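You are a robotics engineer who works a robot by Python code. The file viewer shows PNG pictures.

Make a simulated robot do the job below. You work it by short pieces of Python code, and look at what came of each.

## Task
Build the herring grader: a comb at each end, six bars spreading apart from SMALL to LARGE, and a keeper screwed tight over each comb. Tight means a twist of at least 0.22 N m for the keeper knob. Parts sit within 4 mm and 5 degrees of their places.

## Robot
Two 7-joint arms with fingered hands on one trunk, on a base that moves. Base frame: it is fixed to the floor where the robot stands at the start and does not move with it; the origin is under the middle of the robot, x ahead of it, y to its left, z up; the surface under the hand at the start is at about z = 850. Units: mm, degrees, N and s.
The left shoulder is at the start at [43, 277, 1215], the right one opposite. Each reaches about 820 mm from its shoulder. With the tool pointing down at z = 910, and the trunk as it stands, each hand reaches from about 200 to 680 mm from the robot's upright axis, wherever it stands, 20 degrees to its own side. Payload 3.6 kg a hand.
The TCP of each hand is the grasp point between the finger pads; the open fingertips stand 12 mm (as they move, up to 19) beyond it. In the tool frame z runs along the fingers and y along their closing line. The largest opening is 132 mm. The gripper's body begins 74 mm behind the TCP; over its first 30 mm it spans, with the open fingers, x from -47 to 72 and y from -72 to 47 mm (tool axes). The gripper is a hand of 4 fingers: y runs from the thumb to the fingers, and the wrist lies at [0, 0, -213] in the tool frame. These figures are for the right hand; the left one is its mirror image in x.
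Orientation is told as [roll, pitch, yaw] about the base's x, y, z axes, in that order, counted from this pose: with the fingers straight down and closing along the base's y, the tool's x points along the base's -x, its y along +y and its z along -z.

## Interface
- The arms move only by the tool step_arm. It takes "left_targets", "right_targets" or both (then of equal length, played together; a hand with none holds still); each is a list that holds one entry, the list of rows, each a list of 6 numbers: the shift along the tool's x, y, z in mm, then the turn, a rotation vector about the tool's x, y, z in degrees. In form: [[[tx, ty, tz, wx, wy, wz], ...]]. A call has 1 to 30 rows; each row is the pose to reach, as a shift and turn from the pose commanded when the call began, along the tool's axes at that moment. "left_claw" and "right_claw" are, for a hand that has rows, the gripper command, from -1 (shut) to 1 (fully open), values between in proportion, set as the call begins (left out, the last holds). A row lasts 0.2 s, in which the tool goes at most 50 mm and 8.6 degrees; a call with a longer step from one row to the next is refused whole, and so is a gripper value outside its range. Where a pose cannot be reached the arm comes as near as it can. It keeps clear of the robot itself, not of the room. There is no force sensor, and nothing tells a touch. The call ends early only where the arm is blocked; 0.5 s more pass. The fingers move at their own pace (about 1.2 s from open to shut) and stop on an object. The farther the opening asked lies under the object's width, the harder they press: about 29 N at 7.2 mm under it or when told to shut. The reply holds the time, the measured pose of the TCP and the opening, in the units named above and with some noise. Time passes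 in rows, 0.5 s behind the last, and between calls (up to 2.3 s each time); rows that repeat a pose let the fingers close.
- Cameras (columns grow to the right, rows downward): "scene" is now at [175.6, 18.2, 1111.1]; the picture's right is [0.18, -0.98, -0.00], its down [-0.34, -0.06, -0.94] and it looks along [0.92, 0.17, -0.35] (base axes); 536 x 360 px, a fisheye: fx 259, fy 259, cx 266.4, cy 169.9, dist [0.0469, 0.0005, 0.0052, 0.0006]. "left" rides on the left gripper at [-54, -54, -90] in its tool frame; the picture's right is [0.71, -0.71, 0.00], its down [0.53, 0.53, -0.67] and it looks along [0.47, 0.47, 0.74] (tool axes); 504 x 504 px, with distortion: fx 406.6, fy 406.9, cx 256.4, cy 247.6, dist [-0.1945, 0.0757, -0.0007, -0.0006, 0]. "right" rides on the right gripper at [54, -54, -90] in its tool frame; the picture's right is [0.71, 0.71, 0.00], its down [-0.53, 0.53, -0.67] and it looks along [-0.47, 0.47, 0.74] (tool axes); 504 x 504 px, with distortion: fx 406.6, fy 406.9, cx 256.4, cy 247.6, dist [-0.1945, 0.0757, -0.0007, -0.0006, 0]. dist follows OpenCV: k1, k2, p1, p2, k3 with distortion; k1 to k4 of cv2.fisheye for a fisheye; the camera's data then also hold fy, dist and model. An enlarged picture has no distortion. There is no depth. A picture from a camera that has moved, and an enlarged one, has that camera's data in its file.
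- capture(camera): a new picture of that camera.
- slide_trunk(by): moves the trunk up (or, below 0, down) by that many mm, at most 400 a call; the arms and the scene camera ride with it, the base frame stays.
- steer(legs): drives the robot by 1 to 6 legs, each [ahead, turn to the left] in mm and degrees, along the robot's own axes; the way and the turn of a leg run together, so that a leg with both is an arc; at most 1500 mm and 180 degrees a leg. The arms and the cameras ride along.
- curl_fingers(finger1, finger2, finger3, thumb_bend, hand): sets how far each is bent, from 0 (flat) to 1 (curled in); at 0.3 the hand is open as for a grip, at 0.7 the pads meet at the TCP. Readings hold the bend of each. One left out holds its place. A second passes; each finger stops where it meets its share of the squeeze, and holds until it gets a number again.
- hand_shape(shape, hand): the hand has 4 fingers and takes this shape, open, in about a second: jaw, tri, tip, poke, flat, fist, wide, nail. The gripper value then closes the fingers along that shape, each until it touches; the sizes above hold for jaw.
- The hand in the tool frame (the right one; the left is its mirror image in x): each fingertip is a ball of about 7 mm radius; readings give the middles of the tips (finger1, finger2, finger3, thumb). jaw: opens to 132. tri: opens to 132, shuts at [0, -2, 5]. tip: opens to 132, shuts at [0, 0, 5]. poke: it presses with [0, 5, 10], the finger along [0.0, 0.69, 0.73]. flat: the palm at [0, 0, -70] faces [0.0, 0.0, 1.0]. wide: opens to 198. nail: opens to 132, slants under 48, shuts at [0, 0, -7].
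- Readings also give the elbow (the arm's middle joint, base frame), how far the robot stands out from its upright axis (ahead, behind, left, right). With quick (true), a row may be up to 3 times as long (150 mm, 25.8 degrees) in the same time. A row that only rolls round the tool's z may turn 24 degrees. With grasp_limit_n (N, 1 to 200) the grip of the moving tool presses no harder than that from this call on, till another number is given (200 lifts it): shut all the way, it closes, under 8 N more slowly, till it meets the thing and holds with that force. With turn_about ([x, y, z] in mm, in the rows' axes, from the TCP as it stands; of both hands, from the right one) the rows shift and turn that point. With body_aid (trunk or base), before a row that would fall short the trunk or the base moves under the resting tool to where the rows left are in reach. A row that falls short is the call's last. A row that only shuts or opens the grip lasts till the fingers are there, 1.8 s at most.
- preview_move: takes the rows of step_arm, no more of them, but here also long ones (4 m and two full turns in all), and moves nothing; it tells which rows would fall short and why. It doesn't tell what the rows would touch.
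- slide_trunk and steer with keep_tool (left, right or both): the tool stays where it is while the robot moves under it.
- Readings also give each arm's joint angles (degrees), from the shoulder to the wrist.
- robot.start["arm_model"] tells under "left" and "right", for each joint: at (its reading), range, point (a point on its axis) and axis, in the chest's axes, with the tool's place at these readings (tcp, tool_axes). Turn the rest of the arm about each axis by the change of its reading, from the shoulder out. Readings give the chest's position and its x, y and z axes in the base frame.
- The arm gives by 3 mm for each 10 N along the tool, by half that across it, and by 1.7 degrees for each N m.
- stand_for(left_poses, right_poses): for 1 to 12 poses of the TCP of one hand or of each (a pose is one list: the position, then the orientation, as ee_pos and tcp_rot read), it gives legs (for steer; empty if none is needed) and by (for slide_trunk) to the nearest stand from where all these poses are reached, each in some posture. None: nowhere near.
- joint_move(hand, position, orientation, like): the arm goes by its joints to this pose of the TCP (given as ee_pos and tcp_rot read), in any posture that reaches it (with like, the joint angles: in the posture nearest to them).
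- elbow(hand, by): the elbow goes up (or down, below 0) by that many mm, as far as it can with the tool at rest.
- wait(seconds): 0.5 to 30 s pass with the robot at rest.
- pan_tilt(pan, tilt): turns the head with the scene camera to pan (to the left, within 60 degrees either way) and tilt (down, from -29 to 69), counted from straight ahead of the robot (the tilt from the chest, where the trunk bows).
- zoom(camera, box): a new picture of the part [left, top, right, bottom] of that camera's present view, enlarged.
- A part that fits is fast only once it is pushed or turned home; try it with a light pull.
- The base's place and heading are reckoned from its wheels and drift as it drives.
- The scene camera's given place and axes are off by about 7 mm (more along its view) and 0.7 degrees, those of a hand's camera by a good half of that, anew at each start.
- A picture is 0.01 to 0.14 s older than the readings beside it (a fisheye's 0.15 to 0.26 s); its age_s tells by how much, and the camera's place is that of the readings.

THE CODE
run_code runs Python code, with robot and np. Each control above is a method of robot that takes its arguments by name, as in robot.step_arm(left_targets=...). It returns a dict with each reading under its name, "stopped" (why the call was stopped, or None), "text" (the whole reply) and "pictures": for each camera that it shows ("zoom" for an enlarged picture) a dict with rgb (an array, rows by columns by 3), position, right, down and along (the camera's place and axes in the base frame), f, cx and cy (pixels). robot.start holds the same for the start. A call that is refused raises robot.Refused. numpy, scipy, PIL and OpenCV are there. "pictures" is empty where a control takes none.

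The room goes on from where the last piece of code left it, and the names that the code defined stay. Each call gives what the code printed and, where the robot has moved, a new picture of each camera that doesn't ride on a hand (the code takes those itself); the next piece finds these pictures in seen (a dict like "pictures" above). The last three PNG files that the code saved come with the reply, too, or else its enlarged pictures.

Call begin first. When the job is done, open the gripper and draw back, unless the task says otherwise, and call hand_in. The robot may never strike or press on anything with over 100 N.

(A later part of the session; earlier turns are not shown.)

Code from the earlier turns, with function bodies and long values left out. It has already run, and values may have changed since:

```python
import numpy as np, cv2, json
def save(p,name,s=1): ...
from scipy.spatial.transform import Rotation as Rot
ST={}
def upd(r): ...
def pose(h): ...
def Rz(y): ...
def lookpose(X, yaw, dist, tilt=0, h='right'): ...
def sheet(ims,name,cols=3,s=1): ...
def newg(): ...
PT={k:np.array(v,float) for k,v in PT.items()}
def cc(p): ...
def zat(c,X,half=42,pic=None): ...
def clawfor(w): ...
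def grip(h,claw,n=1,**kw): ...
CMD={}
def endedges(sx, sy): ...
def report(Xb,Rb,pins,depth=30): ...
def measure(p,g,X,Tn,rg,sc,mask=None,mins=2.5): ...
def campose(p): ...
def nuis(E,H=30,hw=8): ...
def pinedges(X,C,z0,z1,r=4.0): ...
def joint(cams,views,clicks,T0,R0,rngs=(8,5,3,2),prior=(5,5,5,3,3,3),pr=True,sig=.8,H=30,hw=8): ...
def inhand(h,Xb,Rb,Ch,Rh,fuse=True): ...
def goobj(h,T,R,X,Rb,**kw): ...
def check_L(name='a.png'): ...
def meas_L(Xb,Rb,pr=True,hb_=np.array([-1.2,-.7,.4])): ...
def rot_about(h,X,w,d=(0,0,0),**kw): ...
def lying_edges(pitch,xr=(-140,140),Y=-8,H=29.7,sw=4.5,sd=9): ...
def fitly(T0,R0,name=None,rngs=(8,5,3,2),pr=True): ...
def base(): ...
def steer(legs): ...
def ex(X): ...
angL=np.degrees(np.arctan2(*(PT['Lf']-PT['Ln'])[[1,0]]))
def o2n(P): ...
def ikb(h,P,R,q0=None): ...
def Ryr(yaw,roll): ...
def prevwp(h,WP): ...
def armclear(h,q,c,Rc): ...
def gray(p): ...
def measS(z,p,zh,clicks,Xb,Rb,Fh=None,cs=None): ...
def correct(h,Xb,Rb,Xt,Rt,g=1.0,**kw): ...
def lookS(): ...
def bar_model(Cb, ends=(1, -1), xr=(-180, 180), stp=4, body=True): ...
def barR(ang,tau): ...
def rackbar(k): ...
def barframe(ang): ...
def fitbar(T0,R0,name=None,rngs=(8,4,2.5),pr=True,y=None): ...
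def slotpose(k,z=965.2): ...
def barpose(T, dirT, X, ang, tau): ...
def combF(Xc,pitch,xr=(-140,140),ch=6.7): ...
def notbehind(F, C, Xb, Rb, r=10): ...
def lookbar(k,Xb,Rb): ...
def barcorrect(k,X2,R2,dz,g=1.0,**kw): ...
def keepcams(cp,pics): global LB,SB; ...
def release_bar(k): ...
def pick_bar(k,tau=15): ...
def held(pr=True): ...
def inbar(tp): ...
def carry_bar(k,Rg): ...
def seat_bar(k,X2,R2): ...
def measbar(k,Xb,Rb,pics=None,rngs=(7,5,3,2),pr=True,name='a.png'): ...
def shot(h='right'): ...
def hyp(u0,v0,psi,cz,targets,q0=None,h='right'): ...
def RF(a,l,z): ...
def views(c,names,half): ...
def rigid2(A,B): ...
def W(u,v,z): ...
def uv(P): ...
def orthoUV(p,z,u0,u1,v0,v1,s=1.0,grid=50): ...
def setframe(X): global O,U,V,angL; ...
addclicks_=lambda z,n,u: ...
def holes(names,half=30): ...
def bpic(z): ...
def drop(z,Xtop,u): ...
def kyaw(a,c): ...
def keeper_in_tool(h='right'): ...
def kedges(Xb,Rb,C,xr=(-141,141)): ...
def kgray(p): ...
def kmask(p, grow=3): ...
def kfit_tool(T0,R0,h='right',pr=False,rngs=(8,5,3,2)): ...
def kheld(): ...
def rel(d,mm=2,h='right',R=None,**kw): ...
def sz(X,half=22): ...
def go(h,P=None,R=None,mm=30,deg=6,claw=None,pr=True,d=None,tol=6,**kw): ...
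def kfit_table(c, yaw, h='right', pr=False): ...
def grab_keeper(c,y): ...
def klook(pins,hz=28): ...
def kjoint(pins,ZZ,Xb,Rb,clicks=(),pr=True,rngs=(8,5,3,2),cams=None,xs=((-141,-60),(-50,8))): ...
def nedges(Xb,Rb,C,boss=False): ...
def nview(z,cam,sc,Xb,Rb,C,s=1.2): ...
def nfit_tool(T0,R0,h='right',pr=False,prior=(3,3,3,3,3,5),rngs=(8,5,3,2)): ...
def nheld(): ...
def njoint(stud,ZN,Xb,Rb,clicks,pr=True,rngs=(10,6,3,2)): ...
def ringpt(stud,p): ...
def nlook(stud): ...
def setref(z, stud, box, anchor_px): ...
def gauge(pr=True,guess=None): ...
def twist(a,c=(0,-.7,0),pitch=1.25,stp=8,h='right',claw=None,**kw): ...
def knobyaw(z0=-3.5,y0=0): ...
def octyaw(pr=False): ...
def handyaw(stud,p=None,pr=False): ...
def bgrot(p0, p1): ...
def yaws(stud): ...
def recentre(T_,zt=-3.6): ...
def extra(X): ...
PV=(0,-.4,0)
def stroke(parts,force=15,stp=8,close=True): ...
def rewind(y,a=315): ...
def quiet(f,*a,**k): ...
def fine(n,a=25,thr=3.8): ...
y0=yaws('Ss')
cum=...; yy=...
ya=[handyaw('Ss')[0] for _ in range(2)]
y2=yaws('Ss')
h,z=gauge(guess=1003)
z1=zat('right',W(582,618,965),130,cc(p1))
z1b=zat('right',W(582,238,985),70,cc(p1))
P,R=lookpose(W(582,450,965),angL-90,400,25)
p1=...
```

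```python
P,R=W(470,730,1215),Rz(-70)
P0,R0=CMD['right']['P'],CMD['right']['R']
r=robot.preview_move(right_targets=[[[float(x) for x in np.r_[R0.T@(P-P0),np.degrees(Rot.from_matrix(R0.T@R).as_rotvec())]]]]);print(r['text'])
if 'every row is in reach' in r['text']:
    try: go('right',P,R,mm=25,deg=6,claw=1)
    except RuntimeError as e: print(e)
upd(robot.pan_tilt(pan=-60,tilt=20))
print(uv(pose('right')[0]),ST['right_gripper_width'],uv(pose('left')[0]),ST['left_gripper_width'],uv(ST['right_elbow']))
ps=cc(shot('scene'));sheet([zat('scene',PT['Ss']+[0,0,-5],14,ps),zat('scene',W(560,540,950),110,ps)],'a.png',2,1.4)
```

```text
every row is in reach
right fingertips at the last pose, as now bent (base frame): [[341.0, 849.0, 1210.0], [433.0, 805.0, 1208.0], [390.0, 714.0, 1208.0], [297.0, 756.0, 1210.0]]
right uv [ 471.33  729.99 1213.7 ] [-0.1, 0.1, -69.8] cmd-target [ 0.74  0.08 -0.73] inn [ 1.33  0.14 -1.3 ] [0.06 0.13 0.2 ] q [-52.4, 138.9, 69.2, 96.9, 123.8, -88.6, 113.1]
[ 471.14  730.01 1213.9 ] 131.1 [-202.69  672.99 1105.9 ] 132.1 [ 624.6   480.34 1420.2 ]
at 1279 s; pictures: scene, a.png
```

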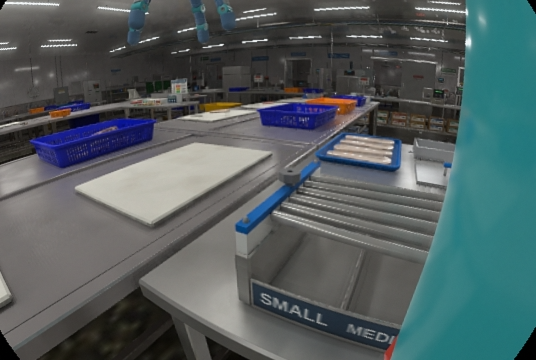

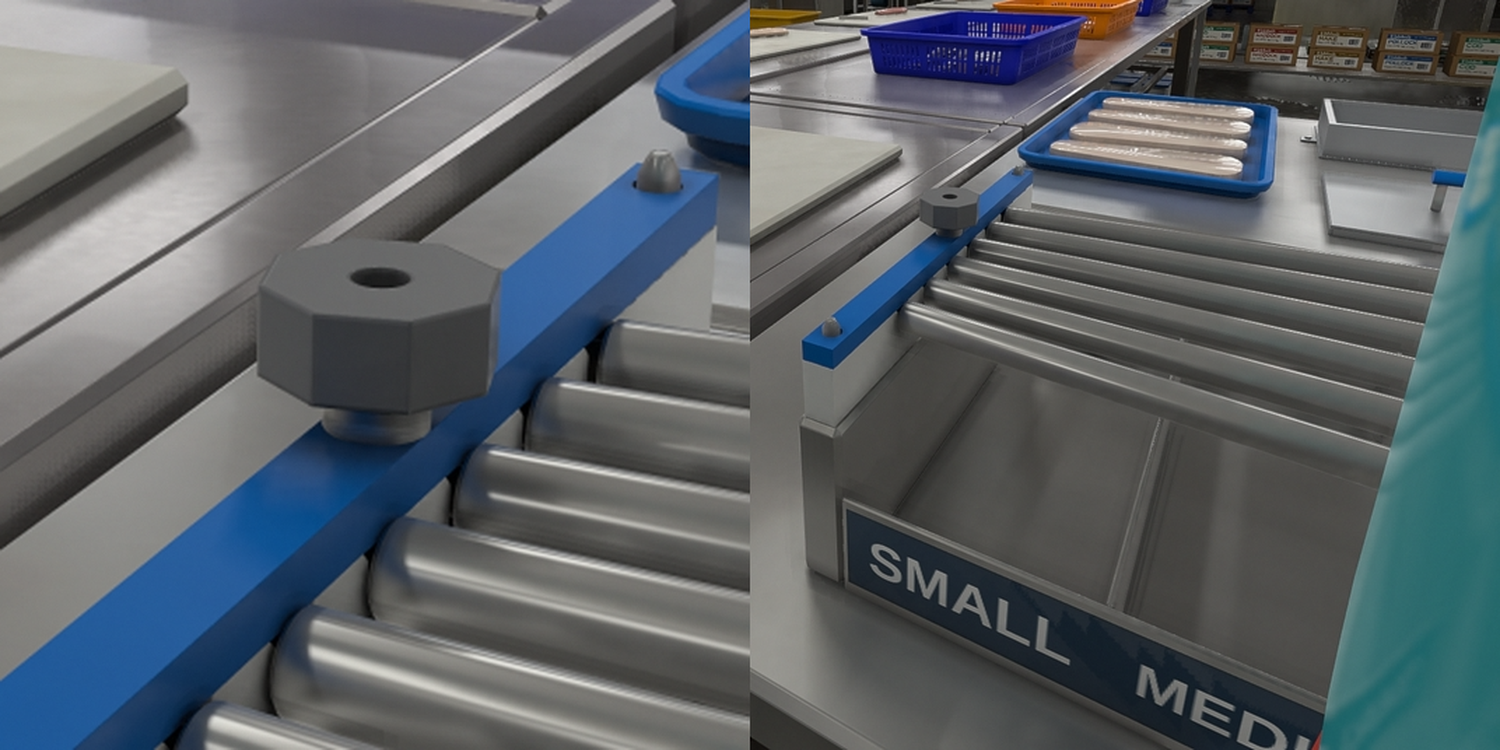

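Request:
hand_in()

```text
Handed in.
```

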